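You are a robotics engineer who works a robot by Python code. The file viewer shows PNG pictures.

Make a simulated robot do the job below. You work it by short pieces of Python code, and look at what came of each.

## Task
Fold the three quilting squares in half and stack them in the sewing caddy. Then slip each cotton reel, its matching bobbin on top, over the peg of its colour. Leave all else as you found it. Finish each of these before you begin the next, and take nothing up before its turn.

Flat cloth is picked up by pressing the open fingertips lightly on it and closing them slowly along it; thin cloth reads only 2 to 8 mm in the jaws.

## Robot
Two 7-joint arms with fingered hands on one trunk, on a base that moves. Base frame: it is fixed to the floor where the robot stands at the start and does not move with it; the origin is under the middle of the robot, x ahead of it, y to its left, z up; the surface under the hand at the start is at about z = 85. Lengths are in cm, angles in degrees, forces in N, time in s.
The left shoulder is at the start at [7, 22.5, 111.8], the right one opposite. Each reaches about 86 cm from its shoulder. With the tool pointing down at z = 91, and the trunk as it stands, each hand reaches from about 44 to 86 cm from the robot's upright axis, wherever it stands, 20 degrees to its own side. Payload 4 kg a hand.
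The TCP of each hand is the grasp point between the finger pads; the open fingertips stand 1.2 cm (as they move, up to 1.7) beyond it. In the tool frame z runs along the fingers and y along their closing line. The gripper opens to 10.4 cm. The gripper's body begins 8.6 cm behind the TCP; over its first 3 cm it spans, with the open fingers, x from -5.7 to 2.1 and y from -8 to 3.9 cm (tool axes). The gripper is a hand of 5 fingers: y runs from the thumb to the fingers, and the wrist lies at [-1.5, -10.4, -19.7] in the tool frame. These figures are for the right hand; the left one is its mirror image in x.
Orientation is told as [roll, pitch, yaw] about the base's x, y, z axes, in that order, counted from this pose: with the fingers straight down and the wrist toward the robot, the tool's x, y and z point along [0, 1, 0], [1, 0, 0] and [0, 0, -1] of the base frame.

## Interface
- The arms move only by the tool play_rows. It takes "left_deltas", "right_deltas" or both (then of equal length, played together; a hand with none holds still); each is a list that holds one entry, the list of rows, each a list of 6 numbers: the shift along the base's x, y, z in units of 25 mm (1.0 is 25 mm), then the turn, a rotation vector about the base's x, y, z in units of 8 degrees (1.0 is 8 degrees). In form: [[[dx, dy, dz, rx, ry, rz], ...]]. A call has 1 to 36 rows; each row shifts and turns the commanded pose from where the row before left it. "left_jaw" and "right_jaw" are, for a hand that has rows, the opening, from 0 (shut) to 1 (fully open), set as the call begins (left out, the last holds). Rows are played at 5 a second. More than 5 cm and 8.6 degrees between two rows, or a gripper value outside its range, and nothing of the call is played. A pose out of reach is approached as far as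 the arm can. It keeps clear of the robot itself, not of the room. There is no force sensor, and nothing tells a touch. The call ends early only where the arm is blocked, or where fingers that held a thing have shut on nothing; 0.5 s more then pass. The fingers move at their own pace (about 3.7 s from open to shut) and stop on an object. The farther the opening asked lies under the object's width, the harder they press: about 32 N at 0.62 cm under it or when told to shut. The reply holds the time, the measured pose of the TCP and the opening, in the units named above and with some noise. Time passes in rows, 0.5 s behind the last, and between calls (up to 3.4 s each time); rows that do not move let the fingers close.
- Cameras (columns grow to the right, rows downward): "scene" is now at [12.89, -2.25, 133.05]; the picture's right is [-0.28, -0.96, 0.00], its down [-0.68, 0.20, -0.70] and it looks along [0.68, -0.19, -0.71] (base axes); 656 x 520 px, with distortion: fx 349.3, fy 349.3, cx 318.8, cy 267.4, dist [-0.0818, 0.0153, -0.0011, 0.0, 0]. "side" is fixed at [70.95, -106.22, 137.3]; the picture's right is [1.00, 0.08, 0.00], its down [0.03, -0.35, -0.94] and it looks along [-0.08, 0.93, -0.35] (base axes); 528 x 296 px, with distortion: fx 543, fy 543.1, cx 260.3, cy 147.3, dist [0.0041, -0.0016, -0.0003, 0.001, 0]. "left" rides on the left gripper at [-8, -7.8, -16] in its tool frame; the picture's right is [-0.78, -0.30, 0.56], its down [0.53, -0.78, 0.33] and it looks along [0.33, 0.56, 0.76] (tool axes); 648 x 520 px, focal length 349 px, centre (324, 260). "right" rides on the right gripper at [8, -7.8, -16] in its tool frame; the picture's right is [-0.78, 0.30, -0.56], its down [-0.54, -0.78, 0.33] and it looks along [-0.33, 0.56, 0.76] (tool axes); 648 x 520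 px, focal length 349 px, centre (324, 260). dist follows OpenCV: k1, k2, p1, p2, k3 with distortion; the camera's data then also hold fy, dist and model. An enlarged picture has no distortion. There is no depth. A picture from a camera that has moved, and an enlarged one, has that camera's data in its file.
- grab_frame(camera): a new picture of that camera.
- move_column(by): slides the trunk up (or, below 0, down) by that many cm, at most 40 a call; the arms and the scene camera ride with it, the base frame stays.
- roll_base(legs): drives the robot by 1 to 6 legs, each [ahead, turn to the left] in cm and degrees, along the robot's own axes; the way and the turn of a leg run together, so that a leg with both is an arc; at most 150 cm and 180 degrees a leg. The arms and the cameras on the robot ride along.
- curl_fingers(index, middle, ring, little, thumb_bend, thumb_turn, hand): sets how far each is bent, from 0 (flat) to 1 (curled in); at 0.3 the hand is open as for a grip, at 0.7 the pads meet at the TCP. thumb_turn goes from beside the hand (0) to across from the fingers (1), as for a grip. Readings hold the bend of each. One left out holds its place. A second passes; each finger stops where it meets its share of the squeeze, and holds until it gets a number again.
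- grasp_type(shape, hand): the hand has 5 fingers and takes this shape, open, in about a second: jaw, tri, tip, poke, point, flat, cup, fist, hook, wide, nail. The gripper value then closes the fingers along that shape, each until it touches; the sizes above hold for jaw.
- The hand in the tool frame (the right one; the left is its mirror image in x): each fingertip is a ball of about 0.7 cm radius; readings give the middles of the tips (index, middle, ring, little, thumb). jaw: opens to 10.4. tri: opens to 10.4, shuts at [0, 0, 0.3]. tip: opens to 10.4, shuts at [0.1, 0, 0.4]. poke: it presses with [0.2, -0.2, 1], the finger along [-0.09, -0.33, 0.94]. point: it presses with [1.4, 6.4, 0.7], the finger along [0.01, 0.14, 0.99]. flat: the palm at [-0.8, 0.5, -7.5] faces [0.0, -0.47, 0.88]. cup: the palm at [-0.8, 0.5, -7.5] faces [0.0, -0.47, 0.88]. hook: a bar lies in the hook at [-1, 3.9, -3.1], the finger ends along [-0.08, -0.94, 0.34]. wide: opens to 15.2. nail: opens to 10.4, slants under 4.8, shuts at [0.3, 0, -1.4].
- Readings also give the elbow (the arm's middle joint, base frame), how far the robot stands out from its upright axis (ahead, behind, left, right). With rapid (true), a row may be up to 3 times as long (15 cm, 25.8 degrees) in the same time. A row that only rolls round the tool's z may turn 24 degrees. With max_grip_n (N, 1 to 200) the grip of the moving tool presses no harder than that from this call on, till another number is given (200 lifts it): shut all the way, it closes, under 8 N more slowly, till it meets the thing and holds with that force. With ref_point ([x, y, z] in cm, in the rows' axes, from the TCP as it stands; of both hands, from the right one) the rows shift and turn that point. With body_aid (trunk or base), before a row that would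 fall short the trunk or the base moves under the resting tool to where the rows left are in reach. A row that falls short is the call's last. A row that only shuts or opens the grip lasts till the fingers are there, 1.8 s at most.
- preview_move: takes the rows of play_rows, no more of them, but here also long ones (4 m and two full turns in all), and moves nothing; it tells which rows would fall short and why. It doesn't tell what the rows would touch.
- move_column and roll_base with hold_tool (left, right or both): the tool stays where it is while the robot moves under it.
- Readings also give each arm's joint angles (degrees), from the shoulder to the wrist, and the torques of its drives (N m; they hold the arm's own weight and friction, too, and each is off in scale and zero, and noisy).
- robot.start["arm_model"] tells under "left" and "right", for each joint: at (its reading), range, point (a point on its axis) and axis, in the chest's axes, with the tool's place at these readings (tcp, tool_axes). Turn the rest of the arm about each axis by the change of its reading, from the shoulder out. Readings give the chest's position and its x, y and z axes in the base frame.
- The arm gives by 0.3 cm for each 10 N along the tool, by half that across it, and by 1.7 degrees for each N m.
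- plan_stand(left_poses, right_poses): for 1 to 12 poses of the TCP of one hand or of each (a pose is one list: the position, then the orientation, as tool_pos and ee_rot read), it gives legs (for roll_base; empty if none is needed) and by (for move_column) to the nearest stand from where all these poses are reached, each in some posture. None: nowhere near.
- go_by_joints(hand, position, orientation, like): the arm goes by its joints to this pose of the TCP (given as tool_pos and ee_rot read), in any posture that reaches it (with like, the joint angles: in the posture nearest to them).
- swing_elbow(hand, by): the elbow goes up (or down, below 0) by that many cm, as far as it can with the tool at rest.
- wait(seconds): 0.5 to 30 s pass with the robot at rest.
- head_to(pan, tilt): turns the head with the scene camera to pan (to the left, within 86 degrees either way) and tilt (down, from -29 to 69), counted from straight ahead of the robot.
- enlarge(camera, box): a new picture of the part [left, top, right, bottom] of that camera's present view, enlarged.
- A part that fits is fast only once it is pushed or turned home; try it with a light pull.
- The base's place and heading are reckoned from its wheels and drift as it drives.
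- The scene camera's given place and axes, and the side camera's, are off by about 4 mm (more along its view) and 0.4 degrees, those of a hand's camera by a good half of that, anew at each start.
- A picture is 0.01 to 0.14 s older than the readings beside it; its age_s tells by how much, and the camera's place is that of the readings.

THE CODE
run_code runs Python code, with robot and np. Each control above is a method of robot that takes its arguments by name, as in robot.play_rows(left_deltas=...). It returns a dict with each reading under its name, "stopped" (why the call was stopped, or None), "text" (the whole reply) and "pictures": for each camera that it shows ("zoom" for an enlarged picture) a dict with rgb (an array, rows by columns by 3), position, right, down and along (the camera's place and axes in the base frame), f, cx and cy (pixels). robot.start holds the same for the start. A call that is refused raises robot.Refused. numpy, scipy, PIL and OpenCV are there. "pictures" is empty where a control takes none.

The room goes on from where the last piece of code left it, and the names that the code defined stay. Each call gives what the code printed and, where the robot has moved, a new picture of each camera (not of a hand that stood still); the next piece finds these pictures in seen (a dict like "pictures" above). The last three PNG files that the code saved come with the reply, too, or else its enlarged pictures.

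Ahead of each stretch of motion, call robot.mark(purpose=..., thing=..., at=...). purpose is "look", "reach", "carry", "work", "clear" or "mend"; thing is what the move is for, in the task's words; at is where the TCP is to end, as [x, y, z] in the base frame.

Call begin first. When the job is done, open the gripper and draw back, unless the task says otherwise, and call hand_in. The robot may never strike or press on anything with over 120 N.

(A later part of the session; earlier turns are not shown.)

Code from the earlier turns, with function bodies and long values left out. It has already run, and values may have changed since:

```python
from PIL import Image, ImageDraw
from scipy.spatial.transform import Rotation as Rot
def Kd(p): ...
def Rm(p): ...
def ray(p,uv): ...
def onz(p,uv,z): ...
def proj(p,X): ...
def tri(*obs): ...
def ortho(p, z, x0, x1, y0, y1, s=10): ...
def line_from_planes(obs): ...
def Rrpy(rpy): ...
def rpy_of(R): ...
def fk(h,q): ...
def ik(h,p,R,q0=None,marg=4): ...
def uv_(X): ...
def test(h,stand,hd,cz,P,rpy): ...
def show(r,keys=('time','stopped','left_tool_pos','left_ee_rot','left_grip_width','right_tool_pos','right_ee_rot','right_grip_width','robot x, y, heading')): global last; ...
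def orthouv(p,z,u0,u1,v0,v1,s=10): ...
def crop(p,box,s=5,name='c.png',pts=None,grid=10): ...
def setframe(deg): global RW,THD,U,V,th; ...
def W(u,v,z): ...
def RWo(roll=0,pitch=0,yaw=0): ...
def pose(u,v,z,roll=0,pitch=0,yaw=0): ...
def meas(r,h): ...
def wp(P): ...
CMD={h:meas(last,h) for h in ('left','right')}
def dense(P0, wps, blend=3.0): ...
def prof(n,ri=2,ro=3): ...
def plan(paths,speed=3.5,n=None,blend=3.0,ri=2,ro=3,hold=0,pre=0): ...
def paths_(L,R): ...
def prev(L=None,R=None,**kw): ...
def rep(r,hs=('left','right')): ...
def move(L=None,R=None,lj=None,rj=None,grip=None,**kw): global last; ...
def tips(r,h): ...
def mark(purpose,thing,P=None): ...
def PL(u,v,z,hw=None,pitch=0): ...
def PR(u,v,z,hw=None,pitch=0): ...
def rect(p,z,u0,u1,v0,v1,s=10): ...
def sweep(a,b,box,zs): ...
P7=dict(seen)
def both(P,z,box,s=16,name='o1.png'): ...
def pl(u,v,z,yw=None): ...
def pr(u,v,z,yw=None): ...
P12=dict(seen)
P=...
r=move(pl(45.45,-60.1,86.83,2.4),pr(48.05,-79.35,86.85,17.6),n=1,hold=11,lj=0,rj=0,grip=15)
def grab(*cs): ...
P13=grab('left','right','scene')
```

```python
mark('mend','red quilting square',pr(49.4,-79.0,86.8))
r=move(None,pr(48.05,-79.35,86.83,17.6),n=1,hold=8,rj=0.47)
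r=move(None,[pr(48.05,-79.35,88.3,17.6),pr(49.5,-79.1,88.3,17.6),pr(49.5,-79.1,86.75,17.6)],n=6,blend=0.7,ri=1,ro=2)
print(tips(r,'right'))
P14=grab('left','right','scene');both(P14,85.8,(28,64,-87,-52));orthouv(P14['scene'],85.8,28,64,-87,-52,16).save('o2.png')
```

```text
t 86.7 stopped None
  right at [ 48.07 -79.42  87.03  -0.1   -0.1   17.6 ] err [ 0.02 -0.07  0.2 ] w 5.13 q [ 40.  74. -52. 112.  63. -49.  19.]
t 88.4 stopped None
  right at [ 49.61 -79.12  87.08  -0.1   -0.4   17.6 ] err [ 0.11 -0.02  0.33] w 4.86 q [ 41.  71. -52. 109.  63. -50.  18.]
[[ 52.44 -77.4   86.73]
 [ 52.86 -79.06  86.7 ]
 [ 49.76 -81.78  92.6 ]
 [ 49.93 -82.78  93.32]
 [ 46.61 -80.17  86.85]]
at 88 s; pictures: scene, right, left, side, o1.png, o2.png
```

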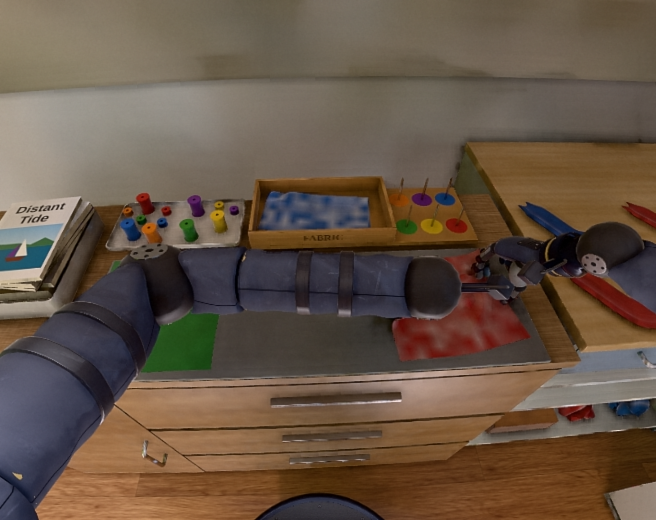

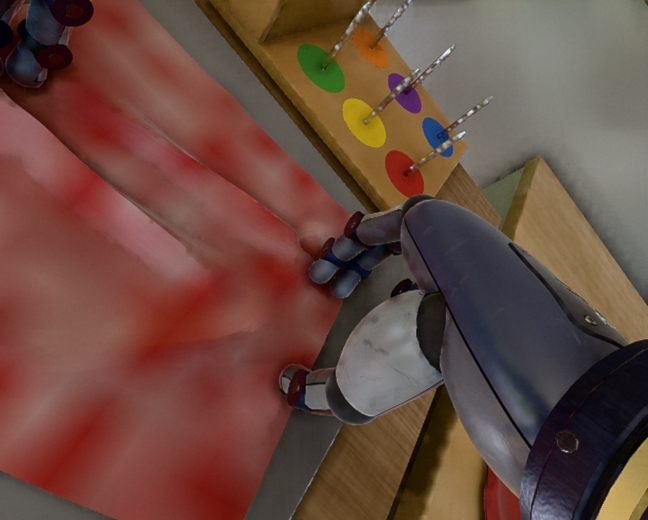

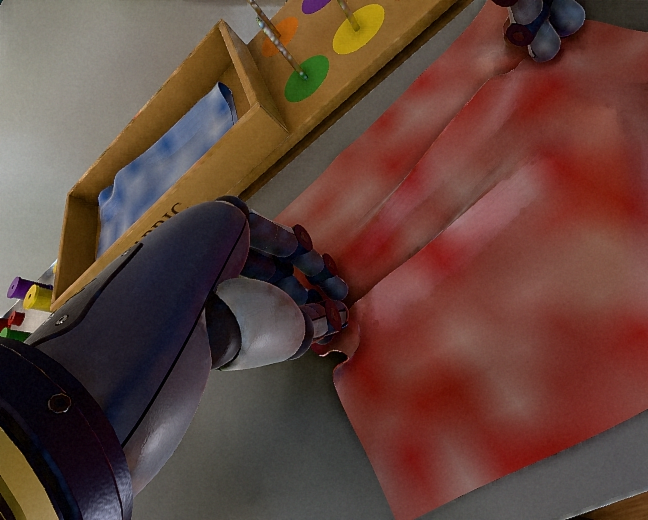

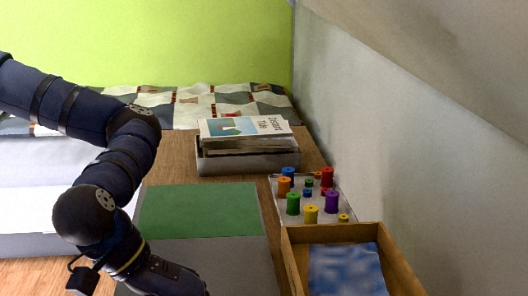

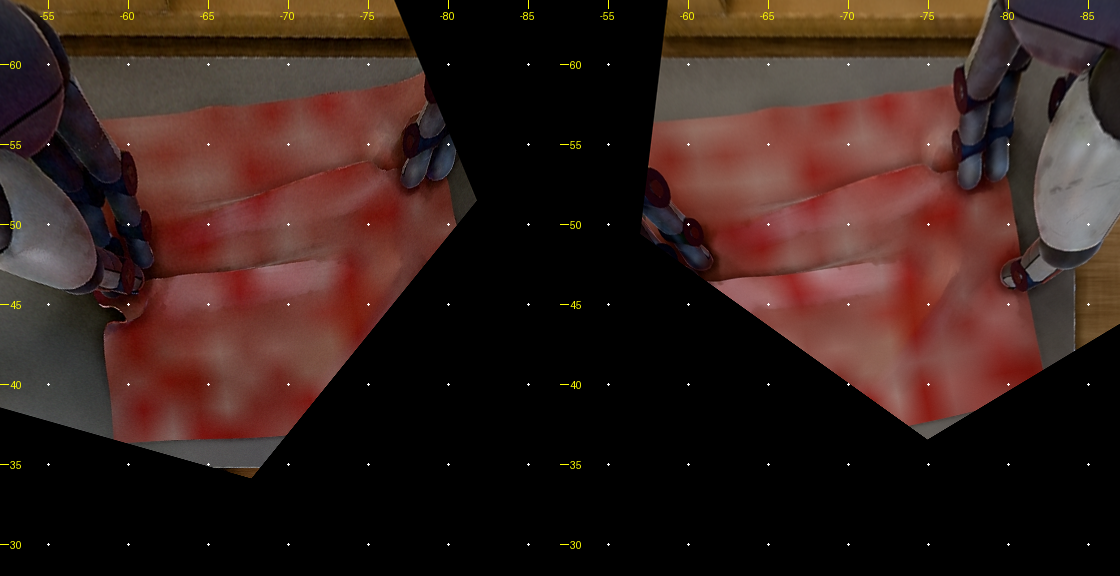

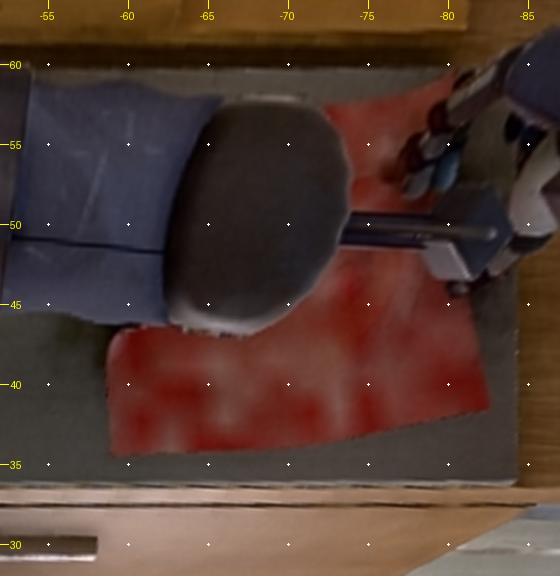

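```python
r=move(None,pr(49.5,-79.1,88.2,17.6),n=2,ri=0,ro=1)
r=move(None,[pr(50.85,-78.6,88.3,17.6),pr(50.85,-78.6,86.75,17.6)],n=5,blend=0.6,ri=1,ro=2,rj=0.37)
print(tips(r,'right'))
P15=grab('left','right','scene');both(P15,85.8,(28,64,-87,-52));orthouv(P15['scene'],85.8,28,64,-87,-52,16).save('o2.png')
```

```text
t 89.3 stopped None
  right at [ 49.54 -79.17  88.22  -0.1    0.    17.6 ] err [ 0.04 -0.07  0.02] w 4.83 q [ 42.  72. -51. 110.  64. -52.  17.]
t 90.5 stopped None
  right at [ 50.97 -78.6   87.06  -0.1   -0.2   17.6 ] err [ 0.12 -0.    0.31] w 3.75 q [ 44.  69. -54. 107.  63. -52.  17.]
[[ 53.3  -76.9   86.69]
 [ 53.67 -78.61  86.69]
 [ 51.13 -81.26  92.58]
 [ 51.37 -82.33  93.18]
 [ 48.28 -79.45  86.82]]
at 91 s; pictures: scene, right, side, o1.png, o2.png
```

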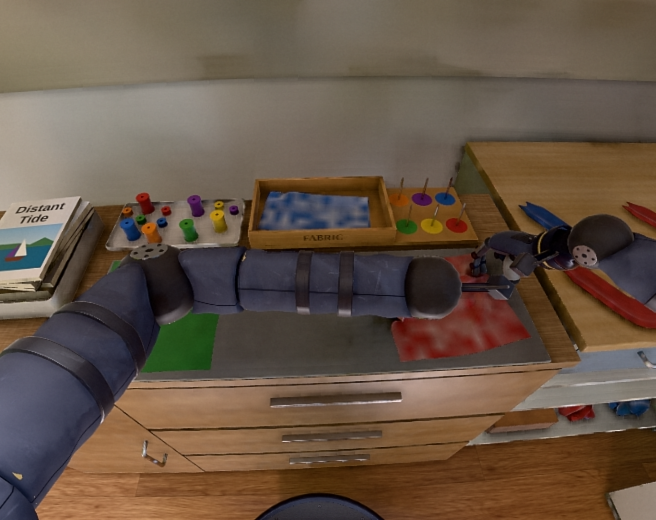

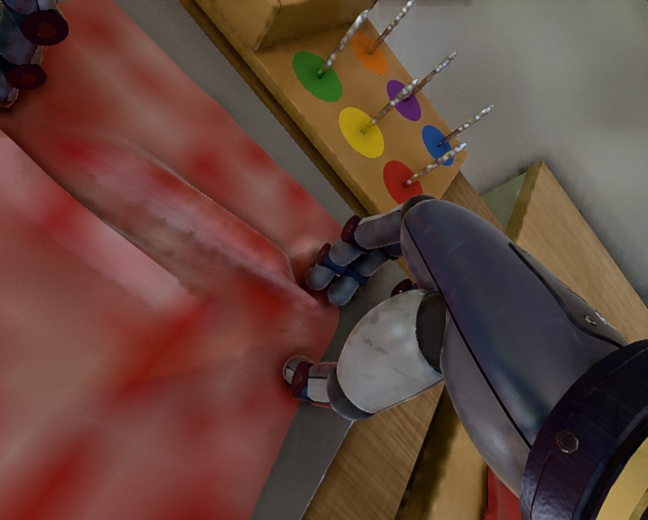

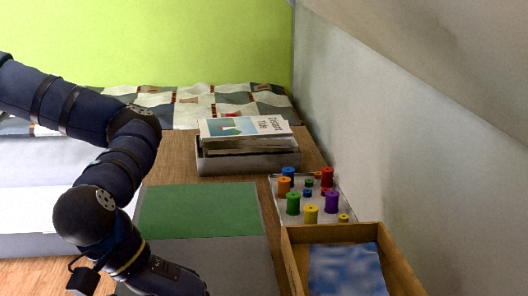

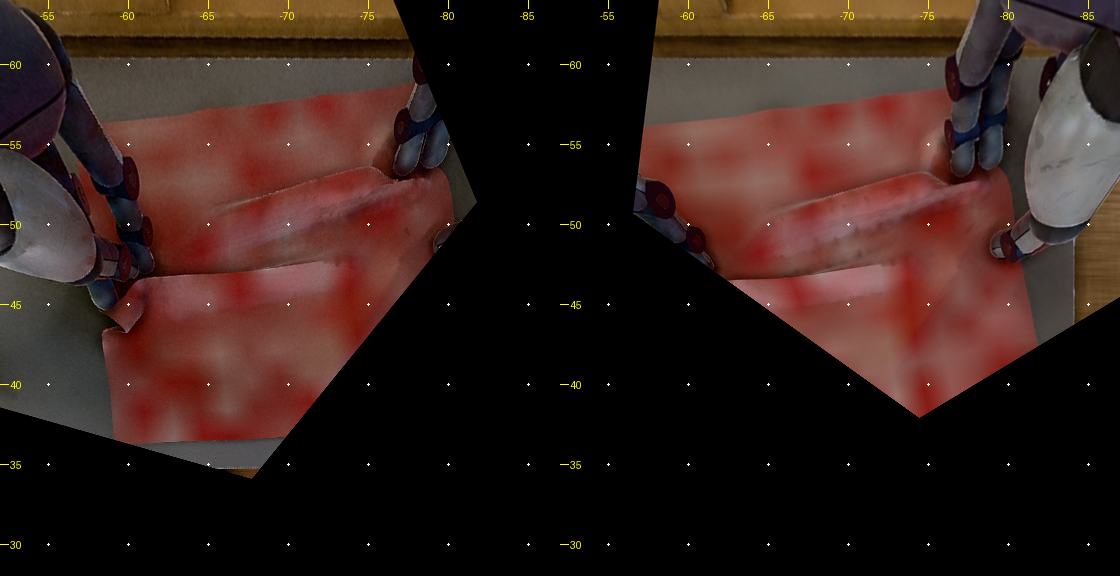

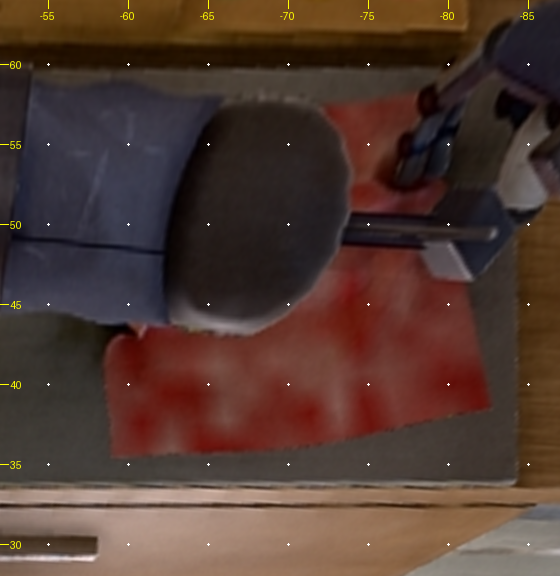

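```python
r=move(None,pr(49.3,-79.0,86.72,17.6),n=7,ri=0,ro=0,hold=1,rj=0.7)
print(tips(r,'right'),tips(r,'left'))
P16=grab('left','right','scene');both(P16,85.8,(28,64,-87,-52));orthouv(P16['scene'],85.8,28,64,-87,-52,16).save('o2.png')
```

```text
t 92.6 stopped None
  right at [ 49.51 -78.96  87.02   0.    -0.4   17.6 ] err [0.21 0.04 0.3 ] w 4.24 q [ 42.  72. -54. 110.  63. -50.  18.]
[[ 52.01 -77.34  86.61]
 [ 52.76 -78.89  86.58]
 [ 49.47 -81.45  93.31]
 [ 49.92 -82.64  93.85]
 [ 47.32 -79.53  86.83]] [[ 47.   -61.16  86.57]
 [ 44.8  -59.16  87.06]
 [ 45.2  -57.73  93.53]
 [ 45.01 -56.38  94.07]
 [ 46.61 -60.21  87.04]]
at 93 s; pictures: scene, right, side, o1.png, o2.png
```

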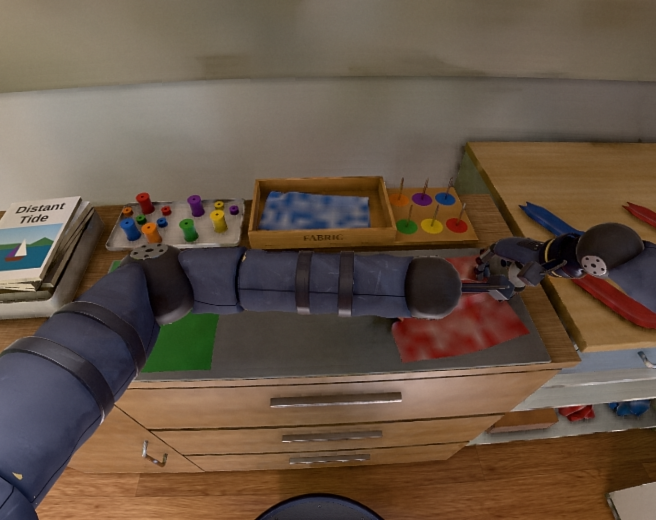

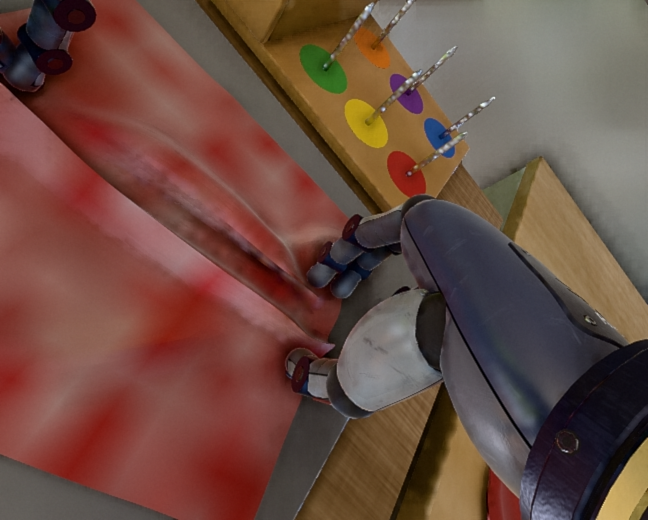

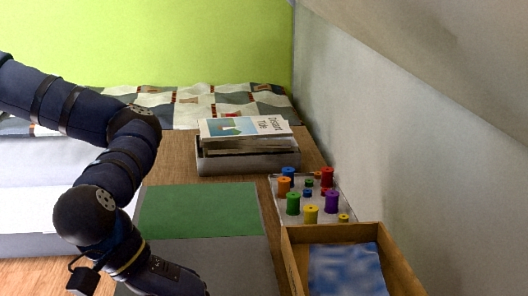

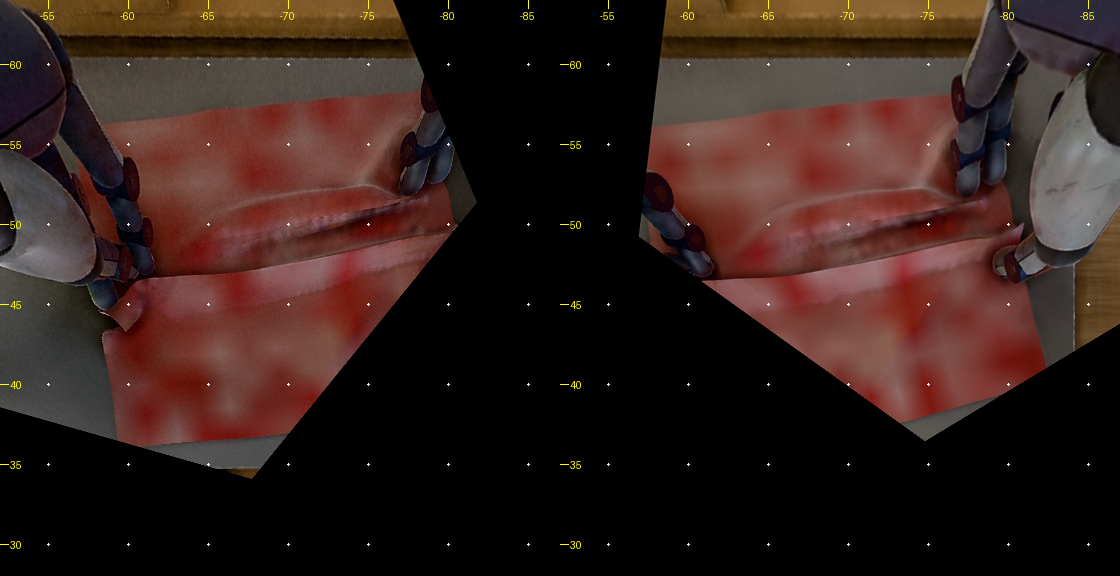

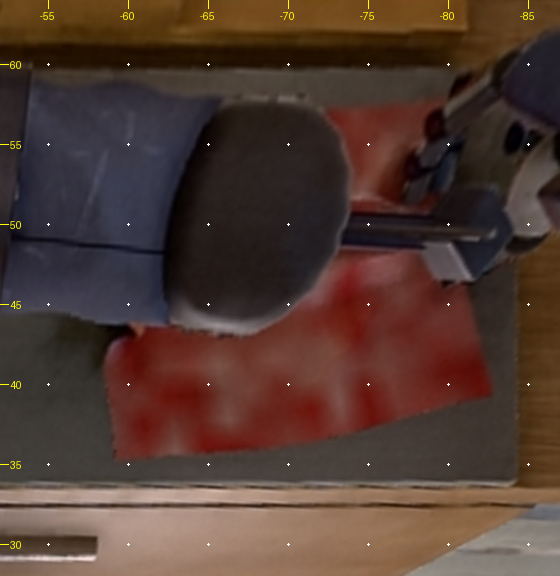

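```python
r=robot.wait(seconds=0.5);last=r;print(r['time'],r['right_grip_width'],r['right_bend'],r['right_fingertips'],r['left_bend'],r['left_fingertips'])
P17=grab('left','right','scene');both(P17,85.8,(28,64,-87,-52))
z=robot.enlarge(camera='right',box=[200,220,380,420])['pictures']['zoom'];Image.fromarray(z['rgb']).save('o2.png')
z=robot.enlarge(camera='left',box=[270,240,430,390])['pictures']['zoom'];Image.fromarray(z['rgb']).save('o3.png')
```

```text
93.2 4.0 [0.54, 0.53, 0.97, 0.98, 0.56, 1.0] [[0.84, 2.67, 0.39], [-0.92, 2.99, 0.41], [-2.45, -0.7, -5.91], [-3.66, -0.77, -6.36], [0.02, -2.53, 0.28]] [0.63, 0.75, 1.0, 1.0, 0.7, 1.0] [[-0.91, 1.55, 0.41], [1.0, -0.73, -0.08], [2.42, -0.39, -6.56], [3.76, -0.63, -7.1], [0.03, 1.12, -0.06]]
at 93 s; pictures: scene, side, o1.png, o2.png, o3.png
```

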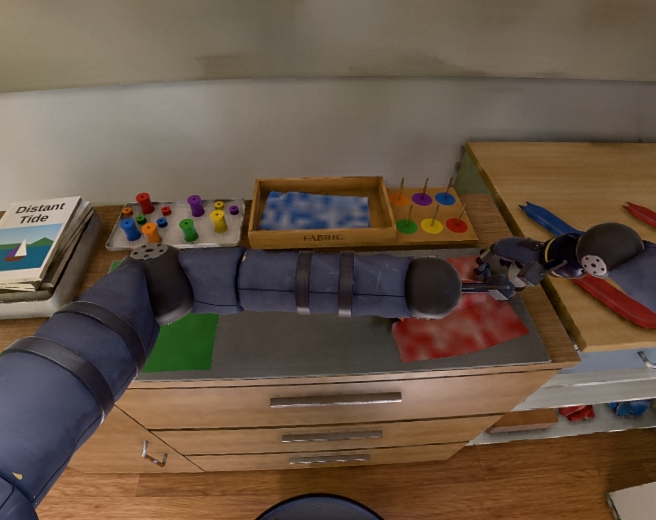

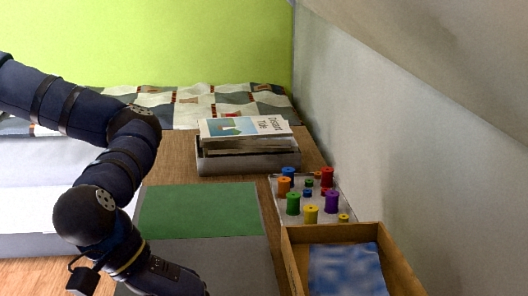

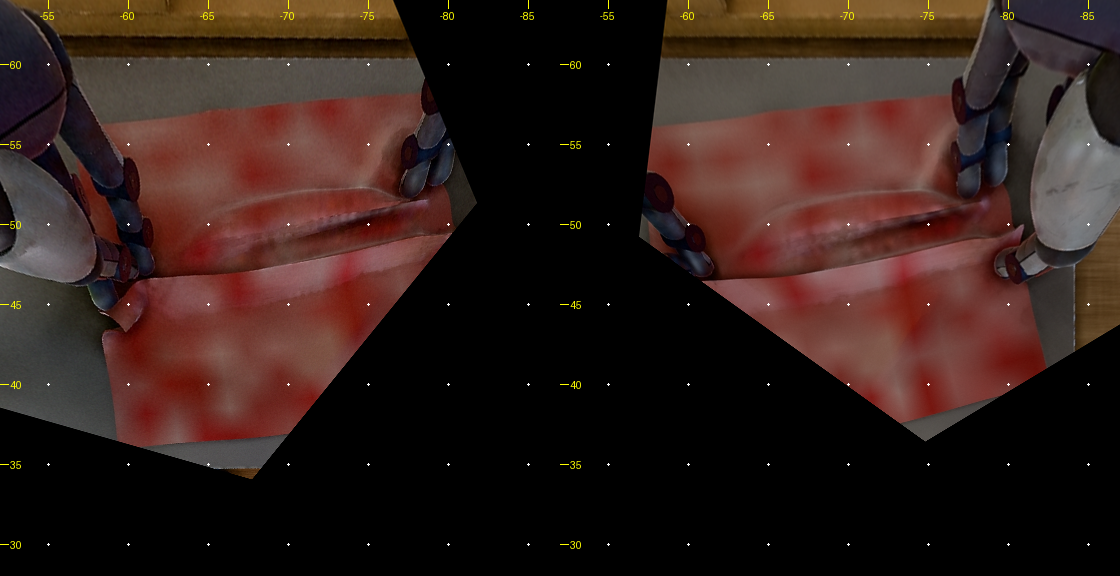

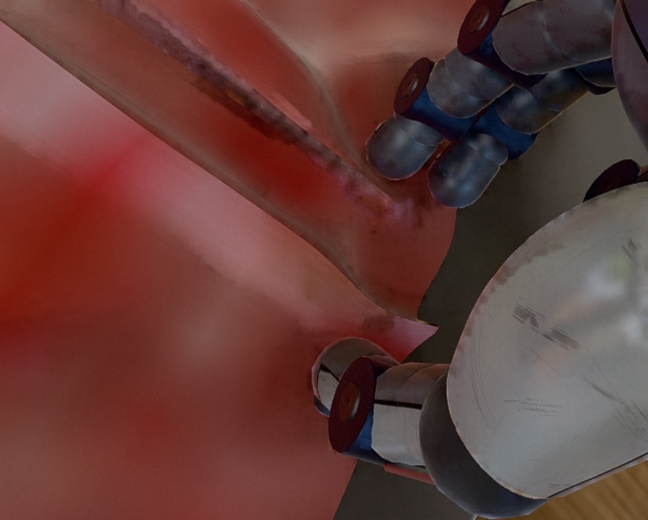

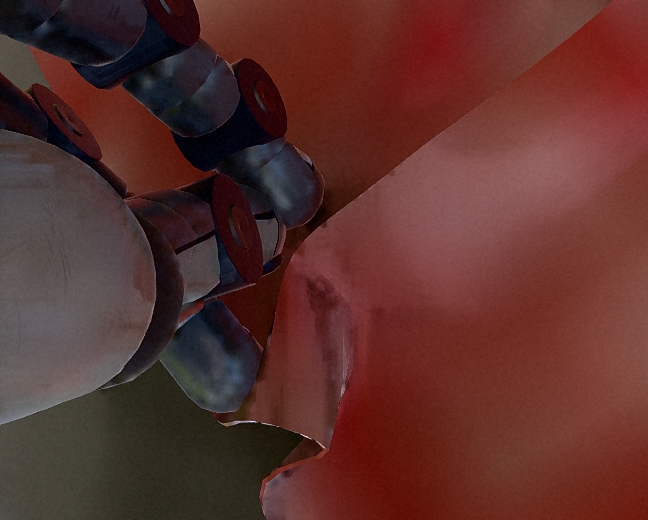

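```python
mark('mend','red quilting square',pr(36.0,-79.6,86.8))
r=move(pl(45.45,-60.1,87.3,2.4),pr(49.3,-79.0,88.5,17.6),n=5,ri=0,ro=0,lj=0.25,rj=0.25)
a=(pl(40.4,-62.6,86.8,6),pr(43.6,-78.7,86.8,30));b=(pl(34.6,-63.3,86.8,6),pr(36.0,-79.6,86.8,30))
L=[pl(45.2,-60.3,90.5,2.4),pl(40.4,-62.6,90.5,6),a[0]];R=[pr(49,-79,90.5,19),pr(43.6,-78.7,90.5,30),a[1]]
rr=robot.preview_move(**{h+'_deltas':[v] for h,v in plan(paths_(L+[b[0]],R+[b[1]]),speed=2)[0].items()});print(rr['text'][:300])
if rr['text'].startswith('every row'):
    r=move(L,R,speed=2.2,blend=1.5,ro=3)
    print(tips(r,'right'),tips(r,'left'))
```

```text
t 94.7 stopped stopped in row 5 (right hand): the held thing left the tool; the commanded pose is now the measured one
  left at [ 45.48 -60.18  87.23  -0.     0.2   -2.4 ] err [ 0.03 -0.08 -0.07] w 2.92 q [ 70.  -3. -90.  93.  34. -95.  94.]
  right at [ 49.37 -79.08  88.61  -0.1    0.    17.6 ] err [ 0.07 -0.08  0.11] w 2.35 q [ 44.  72. -53. 111.  65. -52.  18.]
time: 94.7
left_tool_pos: [55.6, -50.98, 87.23]
left_ee_rot: [0.0, 0.2, 8.0]
left_grip_width: 2.92
left_shape: tri
left_bend: [0.6, 0.6, 0.95, 0.96, 0.58, 1.0]
left_fingertips: [[-0.89, 2.04, 0.38], [0.81, 2.01, 0.44], [2.52, -0.64, -5.51], [3.65, -0.84, -6.15], [-0.04, -2.39, 0.34]]
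left_joint angles: [70.5, -3.3, -90.2, 92.6, 33.8, -94.9, 93.6]
left_joint torques: [15.89, -3.3, 6.89, 1.13, -0.68, -0.25, 0.03]
left_elbow: [42.0, -20.0, 106.7]
right_tool_pos: [62.83, -68.87, 88.61]
right_ee_rot: [-0.1, 0.0, 28.0]
right_grip_width: 2.35
right_shape: tri
right_bend: [0.61, 0.6, 0.97, 0.98, 0.62, 1.0]
right_fingertips: [[0.84, 1.87, 0.45], [-0.9, 1.99, 0.38], [-2.38, -0.67, -5.7], [-3.62, -0.75, -6.34], [0.11, -2.05, 0.24]]
right_joint angles: [43.6, 72.3, -52.6, 110.7, 64.6, -51.9, 18.1]
right_joint torques: [7.23, 9.99, 8.62, 3.19, -0.1, 0.81, -0.11]
right_elbow: [30.0, -94.4, 110.2]
left joints allow a turn about the tool's z of: [160.0, -50.0]
right joints allow a turn about the tool's z of: [150.0, -180.0]
trunk travel left (down, up): [-67.2, 26.8]
robot x, y, heading: [7.13, -43.53, 7.7]
stands out: [58.0, 27.0, 31.0, 61.0]
chest position: [7.0, -43.66, 117.69]
chest axes: [[0.9905, 0.1378, -0.0002], [-0.1378, 0.9905, 0.0001], [0.0002, -0.0001, 1.0]]
head pan, tilt: [-0.1, 49.9]
stopped in row 5 (right hand): the held thing left the tool; the commanded pose is now the measured one
every row is in reach
left fingertips at the last pose, as now bent (base frame): [[47.6, -56.8, 86.4], [47.5, -55.1, 86.4], [44.6, -53.6, 92.3], [44.5, -52.5, 93.0], [43.1, -56.3, 86.5]]
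right fingertips at the last pose, as now bent (base frame): [[50.9, -69.9, 86.5], [52.0, -71.2, 86.5], [50.9, -
t 96.7 stopped None
  left at [ 40.4  -62.79  87.    -0.2   -0.3   -6.1 ] err [-0.   -0.19  0.2 ] w 2.67 q [ 69.  -8. -92.  96.  32. -98.  96.]
  right at [ 43.55 -78.8   87.05   0.     0.    30.  ] err [-0.05 -0.1   0.25] w 2.67 q [ 38.  82. -54. 117.  75. -42.   2.]
[[ 44.83 -77.01  86.63]
 [ 45.72 -78.58  86.67]
 [ 44.21 -81.3   92.64]
 [ 44.66 -82.35  93.31]
 [ 41.78 -79.85  86.7 ]] [[ 42.33 -63.9   86.63]
 [ 42.42 -62.07  86.66]
 [ 40.   -60.2   92.5 ]
 [ 39.92 -59.05  93.13]
 [ 38.24 -62.58  86.73]]
at 97 s; pictures: scene, right, left, side
```

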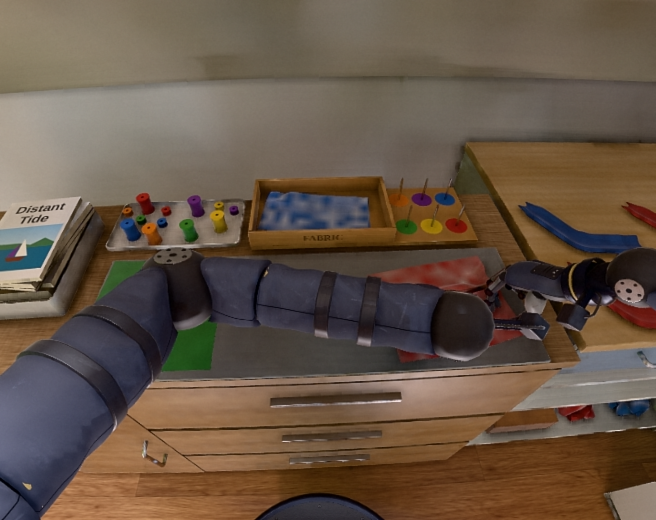

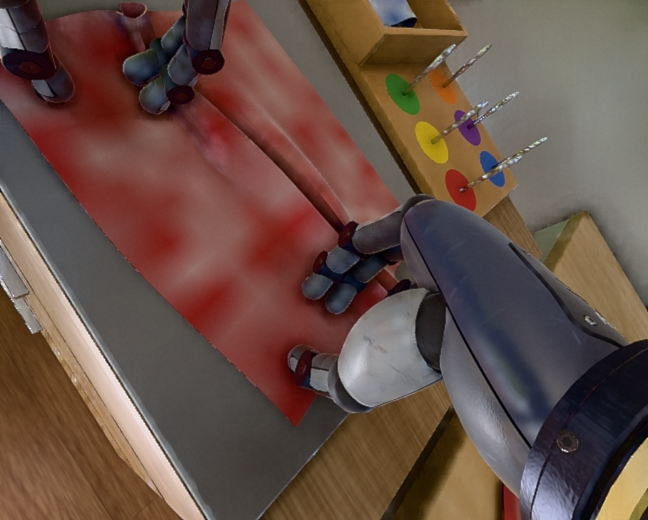

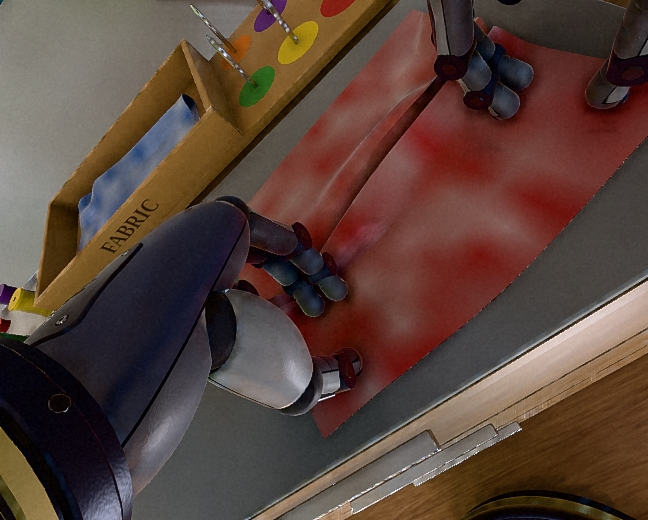

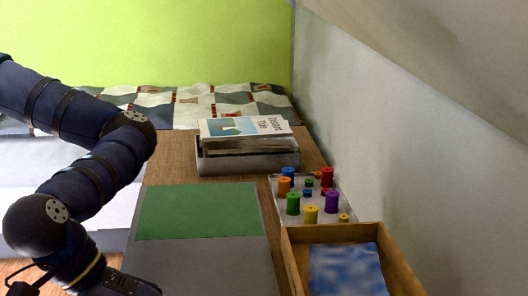

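```python
_move=move
def move(*a,**k):
    r=_move(*a,**k)
    if r['stopped']:
        for h in ('left','right'): CMD[h]=meas(r,h)
    return r
r=move(b[0],b[1],speed=1.0)
P18=grab('left','right','scene');both(P18,85.8,(28,64,-87,-52));orthouv(P18['scene'],85.8,28,64,-87,-52,16).save('o2.png')
```

```text
t 99.5 stopped None
  left at [ 34.94 -63.29  87.04  -0.3   -0.7   -5.6 ] err [0.34 0.01 0.24] w 2.75 q [  67.  -12.  -95.  101.   31. -105.  103.]
  right at [ 36.08 -79.67  87.05   0.    -0.2   30.  ] err [ 0.08 -0.07  0.25] w 2.67 q [ 31.  97. -59. 128.  73. -28.   6.]
at 100 s; pictures: scene, right, left, side, o1.png, o2.png
```

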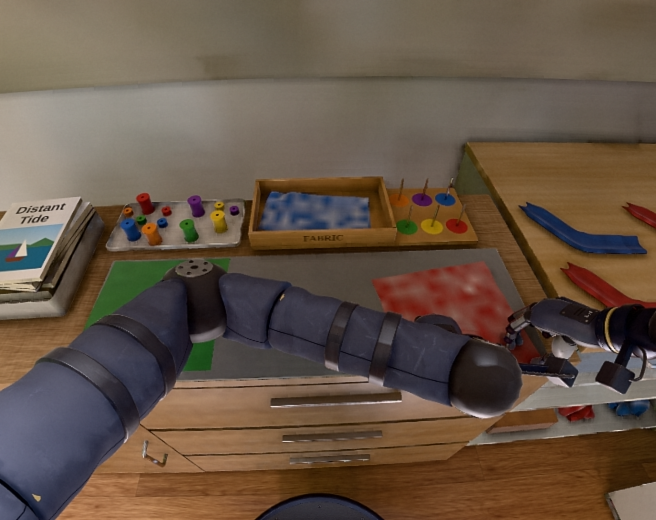

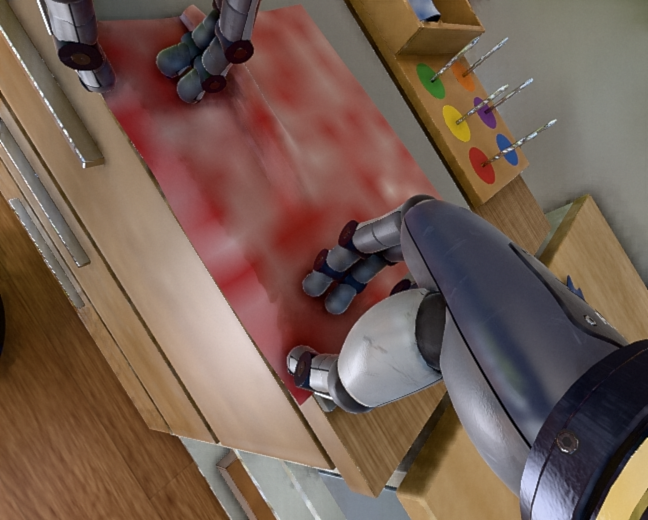

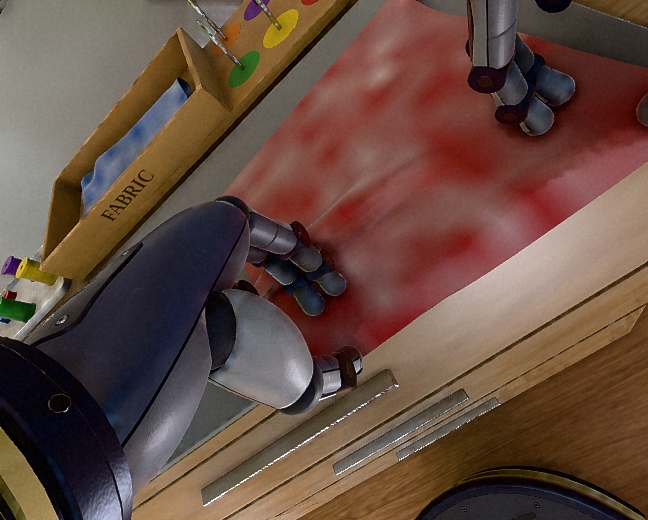

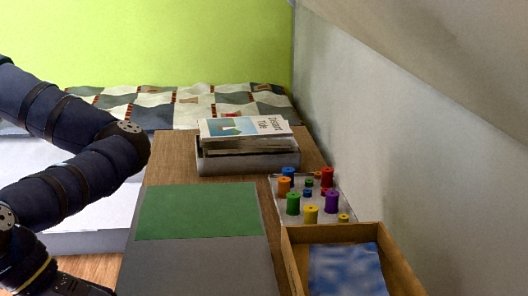

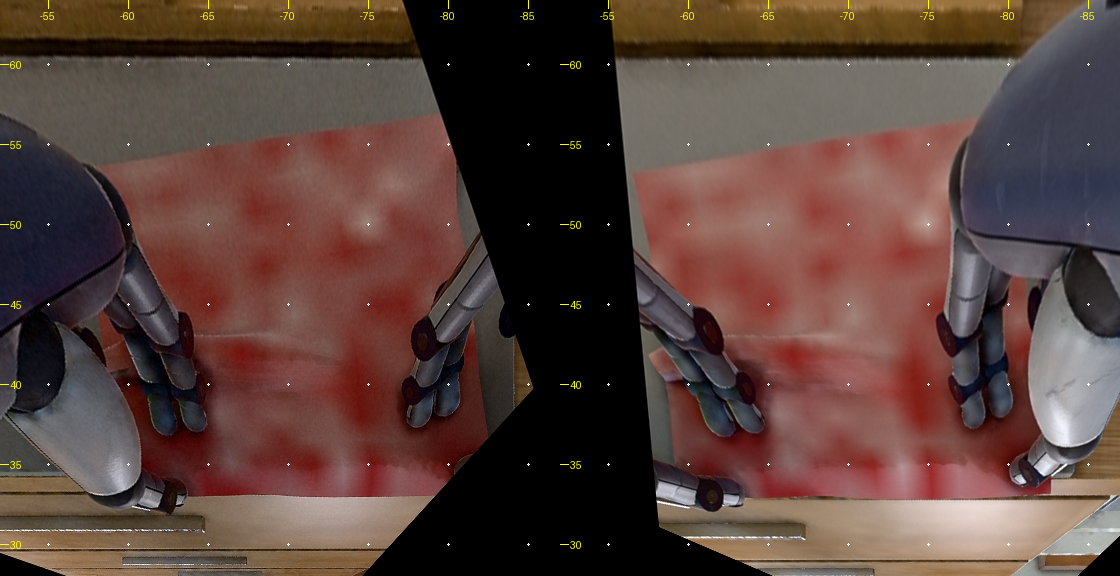

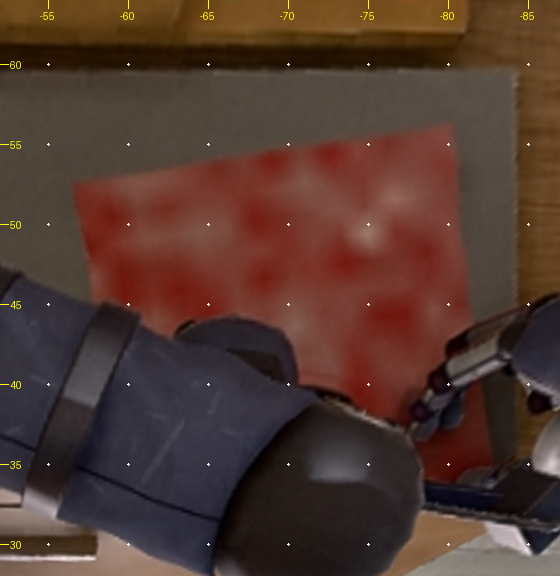

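```python
mark('reach','red quilting square',pr(44.7,-79.2,86.8))
r=move([pl(34.9,-63.3,90.5,6),pl(41.7,-60.6,91,3)],[pr(36.2,-79.6,90.5,30),pr(44.7,-79.2,91,21)],speed=2.5,blend=2)
for h in ('left','right'):
    r=robot.grasp_type(shape='tip',hand=h);print(r[h+'_fingertips'],r[h+'_bend'])
r=move(pl(41.7,-60.6,89.5,3),pr(44.7,-79.2,89.5,21),n=10,lj=0.42,rj=0.42)
for h in ('left','right'): print(r[h+'_fingertips'],r[h+'_bend'])
P19=grab('left','right','scene');both(P19,85.8,(28,64,-87,-52))
z=robot.enlarge(camera='left',box=[270,240,430,410])['pictures']['zoom'];Image.fromarray(z['rgb']).save('o2.png')
```

```text
t 101.6 stopped None
  left at [ 41.74 -60.63  90.91   0.     0.2   -2.9 ] err [ 0.04 -0.03 -0.09] w 2.7 q [  75.   -5.  -90.   99.   39. -101.   98.]
  right at [ 44.79 -79.29  91.15   0.     0.1   20.9 ] err [ 0.09 -0.09  0.15] w 2.59 q [ 39.  82. -48. 119.  70. -50.  16.]
[[-0.14, 5.79, 0.14], [0.91, -0.43, -4.34], [2.47, -0.69, -5.59], [3.65, -0.84, -6.15], [-0.05, -5.65, 0.14]] [0.32, 0.9, 0.95, 0.96, 0.35, 0.98]
[[0.09, 5.72, 0.27], [-0.93, -0.35, -4.42], [-2.5, -0.68, -5.59], [-3.63, -0.82, -6.26], [0.0, -5.8, 0.22]] [0.31, 0.91, 0.95, 0.96, 0.33, 0.98]
t 107.4 stopped None
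  left at [ 41.77 -60.63  89.41   0.     0.1   -3.  ] err [ 0.07 -0.03 -0.09] w 4.29 q [  74.   -5.  -91.   99.   37. -100.   99.]
  right at [ 44.77 -79.28  89.64   0.     0.1   21.  ] err [ 0.07 -0.08  0.14] w 4.4 q [ 38.  81. -49. 119.  69. -48.  16.]
[[0.0, 2.82, 0.5], [0.87, -0.35, -4.63], [2.47, -0.71, -5.56], [3.77, -0.86, -6.14], [-0.06, -2.97, 0.35]] [0.53, 0.93, 0.95, 0.96, 0.53, 1.0]
[[0.0, 2.79, 0.36], [-0.94, -0.46, -4.72], [-2.49, -0.67, -5.51], [-3.75, -0.73, -6.15], [-0.03, -3.0, 0.31]] [0.53, 0.93, 0.95, 0.96, 0.53, 1.0]
at 107 s; pictures: scene, right, left, side, o1.png, o2.png
```

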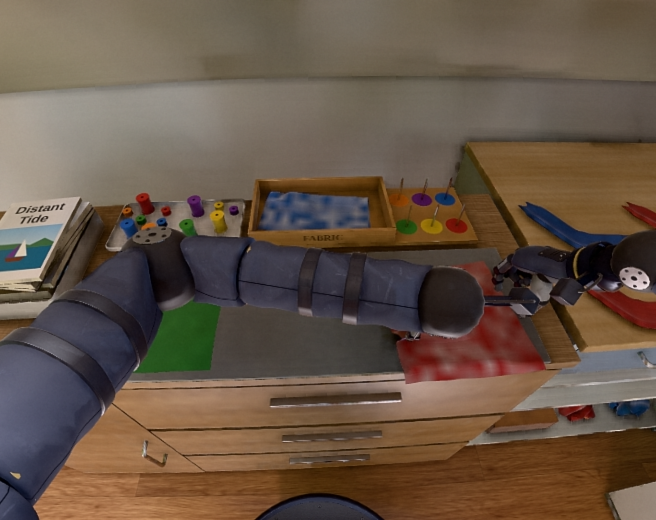

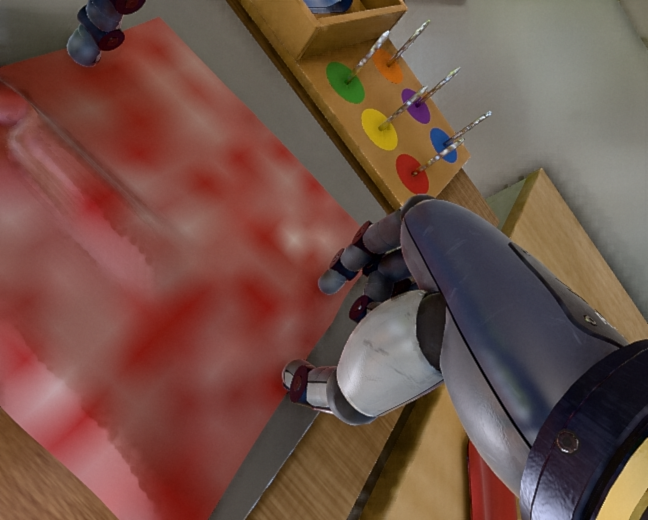

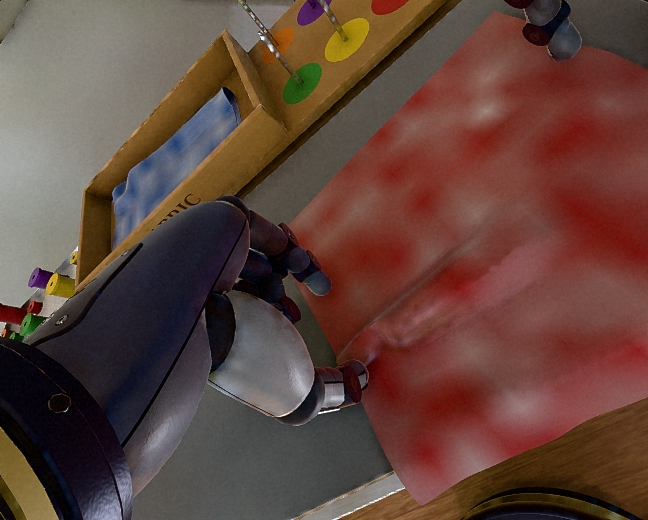

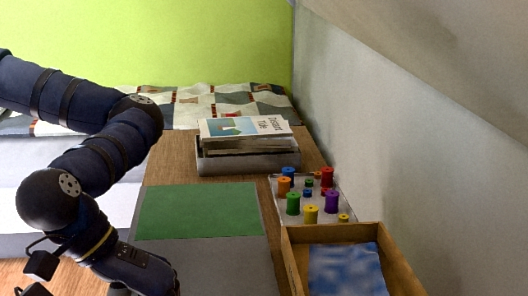

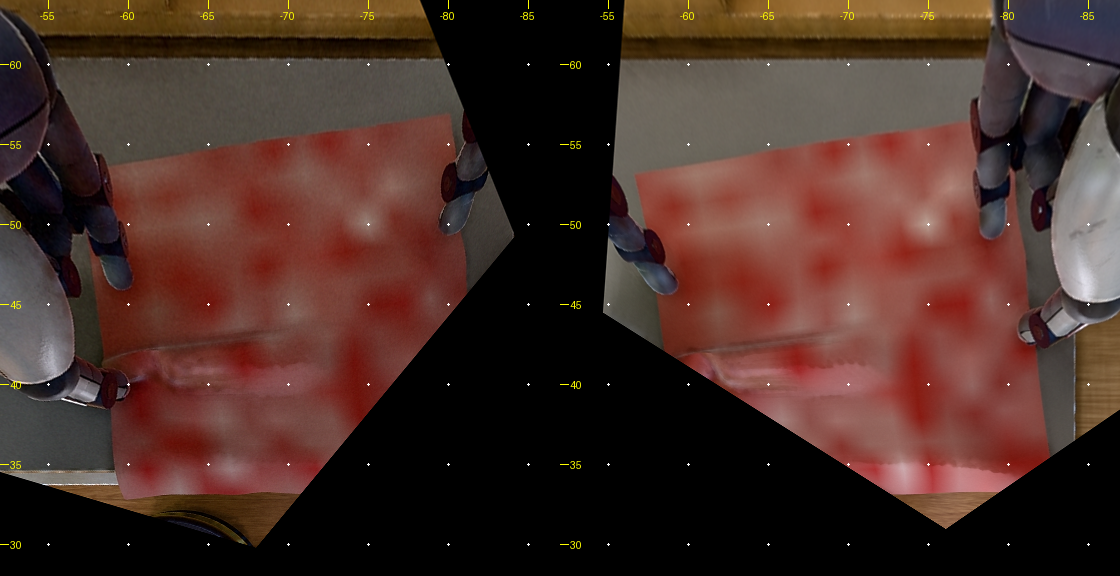

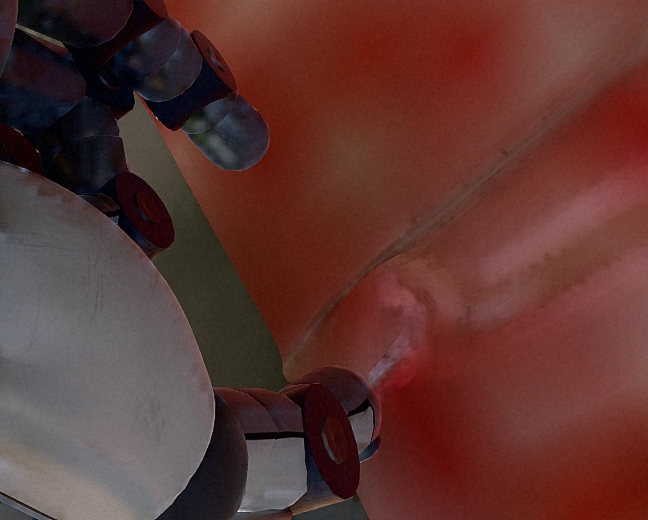

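```python
X,e=tri((P19['left'],(422,505)),(P19['scene'],(407,383)));print('NL',uv_(X),e)
zr=robot.enlarge(camera='right',box=[0,50,110,200])['pictures']['zoom']
zs=robot.enlarge(camera='scene',box=[370,300,470,395])['pictures']['zoom']
Image.fromarray(zr['rgb']).save('o1.png');Image.fromarray(zs['rgb']).save('o2.png')
# texture comparison with the flat square at the start
A=orthouv(P7['left'],85.8,34,62,-83,-55,18)
setframe(10.4+9)
c=uv_(np.array([0,0,0.])+Rot.from_euler('z',10.4,degrees=True).apply([53.1,-56.7,0]));print(c)
B=orthouv(P19['left'],85.8,c[0]-26.15,c[0]+1.85,c[1]-25.7,c[1]+2.3,18)
setframe(10.4)
Image.fromarray(np.hstack([np.array(A)[:500,:500],np.array(B)[:500,:500]])).save('o3.png')
```

```text
NL [ 32.51 -59.57  84.7 ] [0.29, 0.29]
[ 43.58 -64.31   0.  ]
at 107 s; pictures: o1.png, o2.png, o3.png
```

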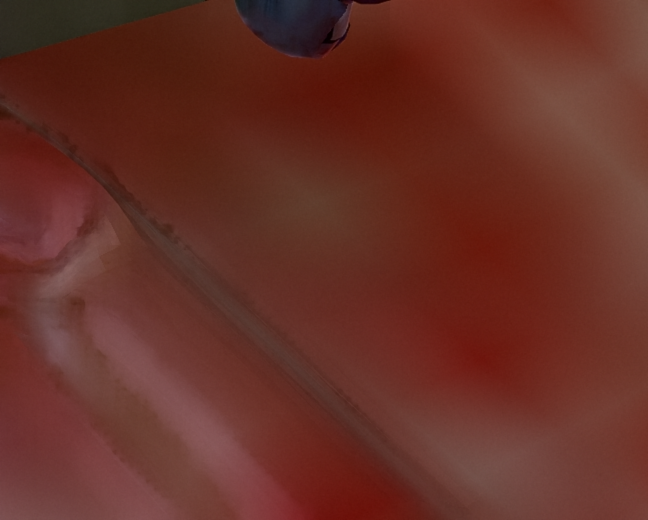

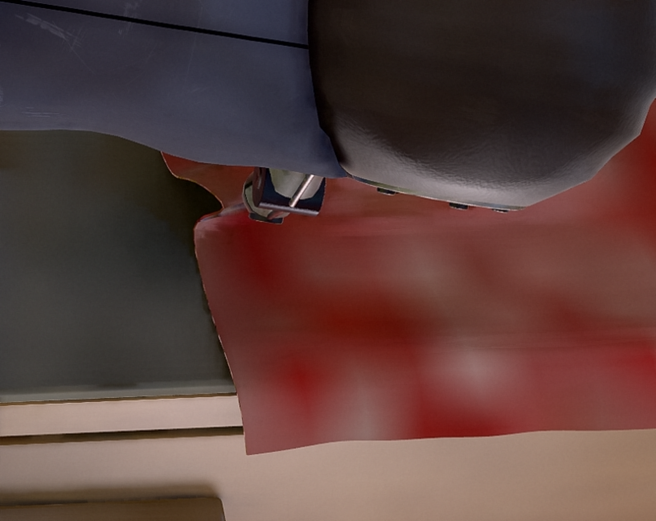

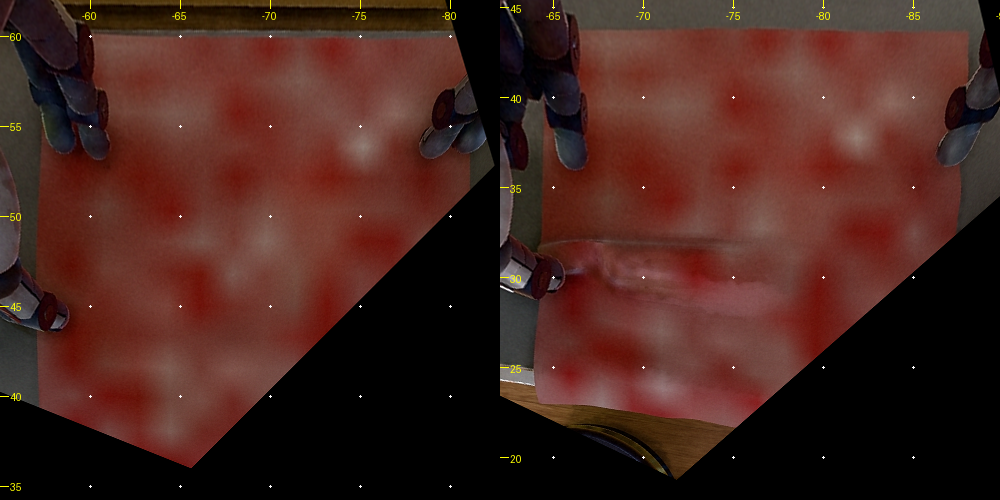

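```python
mark('mend','red quilting square',pl(53.9,-60,86.9,3))
for h in ('left','right'): CMD[h]=meas(last,h)
r=move([pl(48.4,-59.8,89.5,3),pl(48.4,-59.8,86.88,3)],[pr(45.4,-79.0,88.5,21),pr(45.4,-79.0,86.85,21)],speed=2,blend=1.5,ro=3)
r=move(pl(54.2,-60.0,86.88,3),None,speed=1.0)
P20=grab('left','right','scene');both(P20,85.8,(28,64,-87,-52));orthouv(P20['scene'],85.8,28,64,-87,-52,16).save('o2.png')
```

```text
t 109.2 stopped None
  left at [ 48.38 -59.83  87.01   0.     0.    -3.  ] err [-0.02 -0.03  0.13] w 4.29 q [ 73.  -2. -92.  88.  36. -89.  91.]
  right at [ 45.4  -78.99  86.99   0.     0.1   21.  ] err [-0.    0.01  0.14] w 4.4 q [ 36.  78. -50. 116.  65. -46.  17.]
t 111.4 stopped None
  left at [ 54.14 -60.    86.99   0.     0.1   -3.  ] err [-0.06  0.    0.11] w 4.48 q [ 74.  -4. -90.  77.  38. -82.  84.]
at 111 s; pictures: scene, right, left, side, o1.png, o2.png
```

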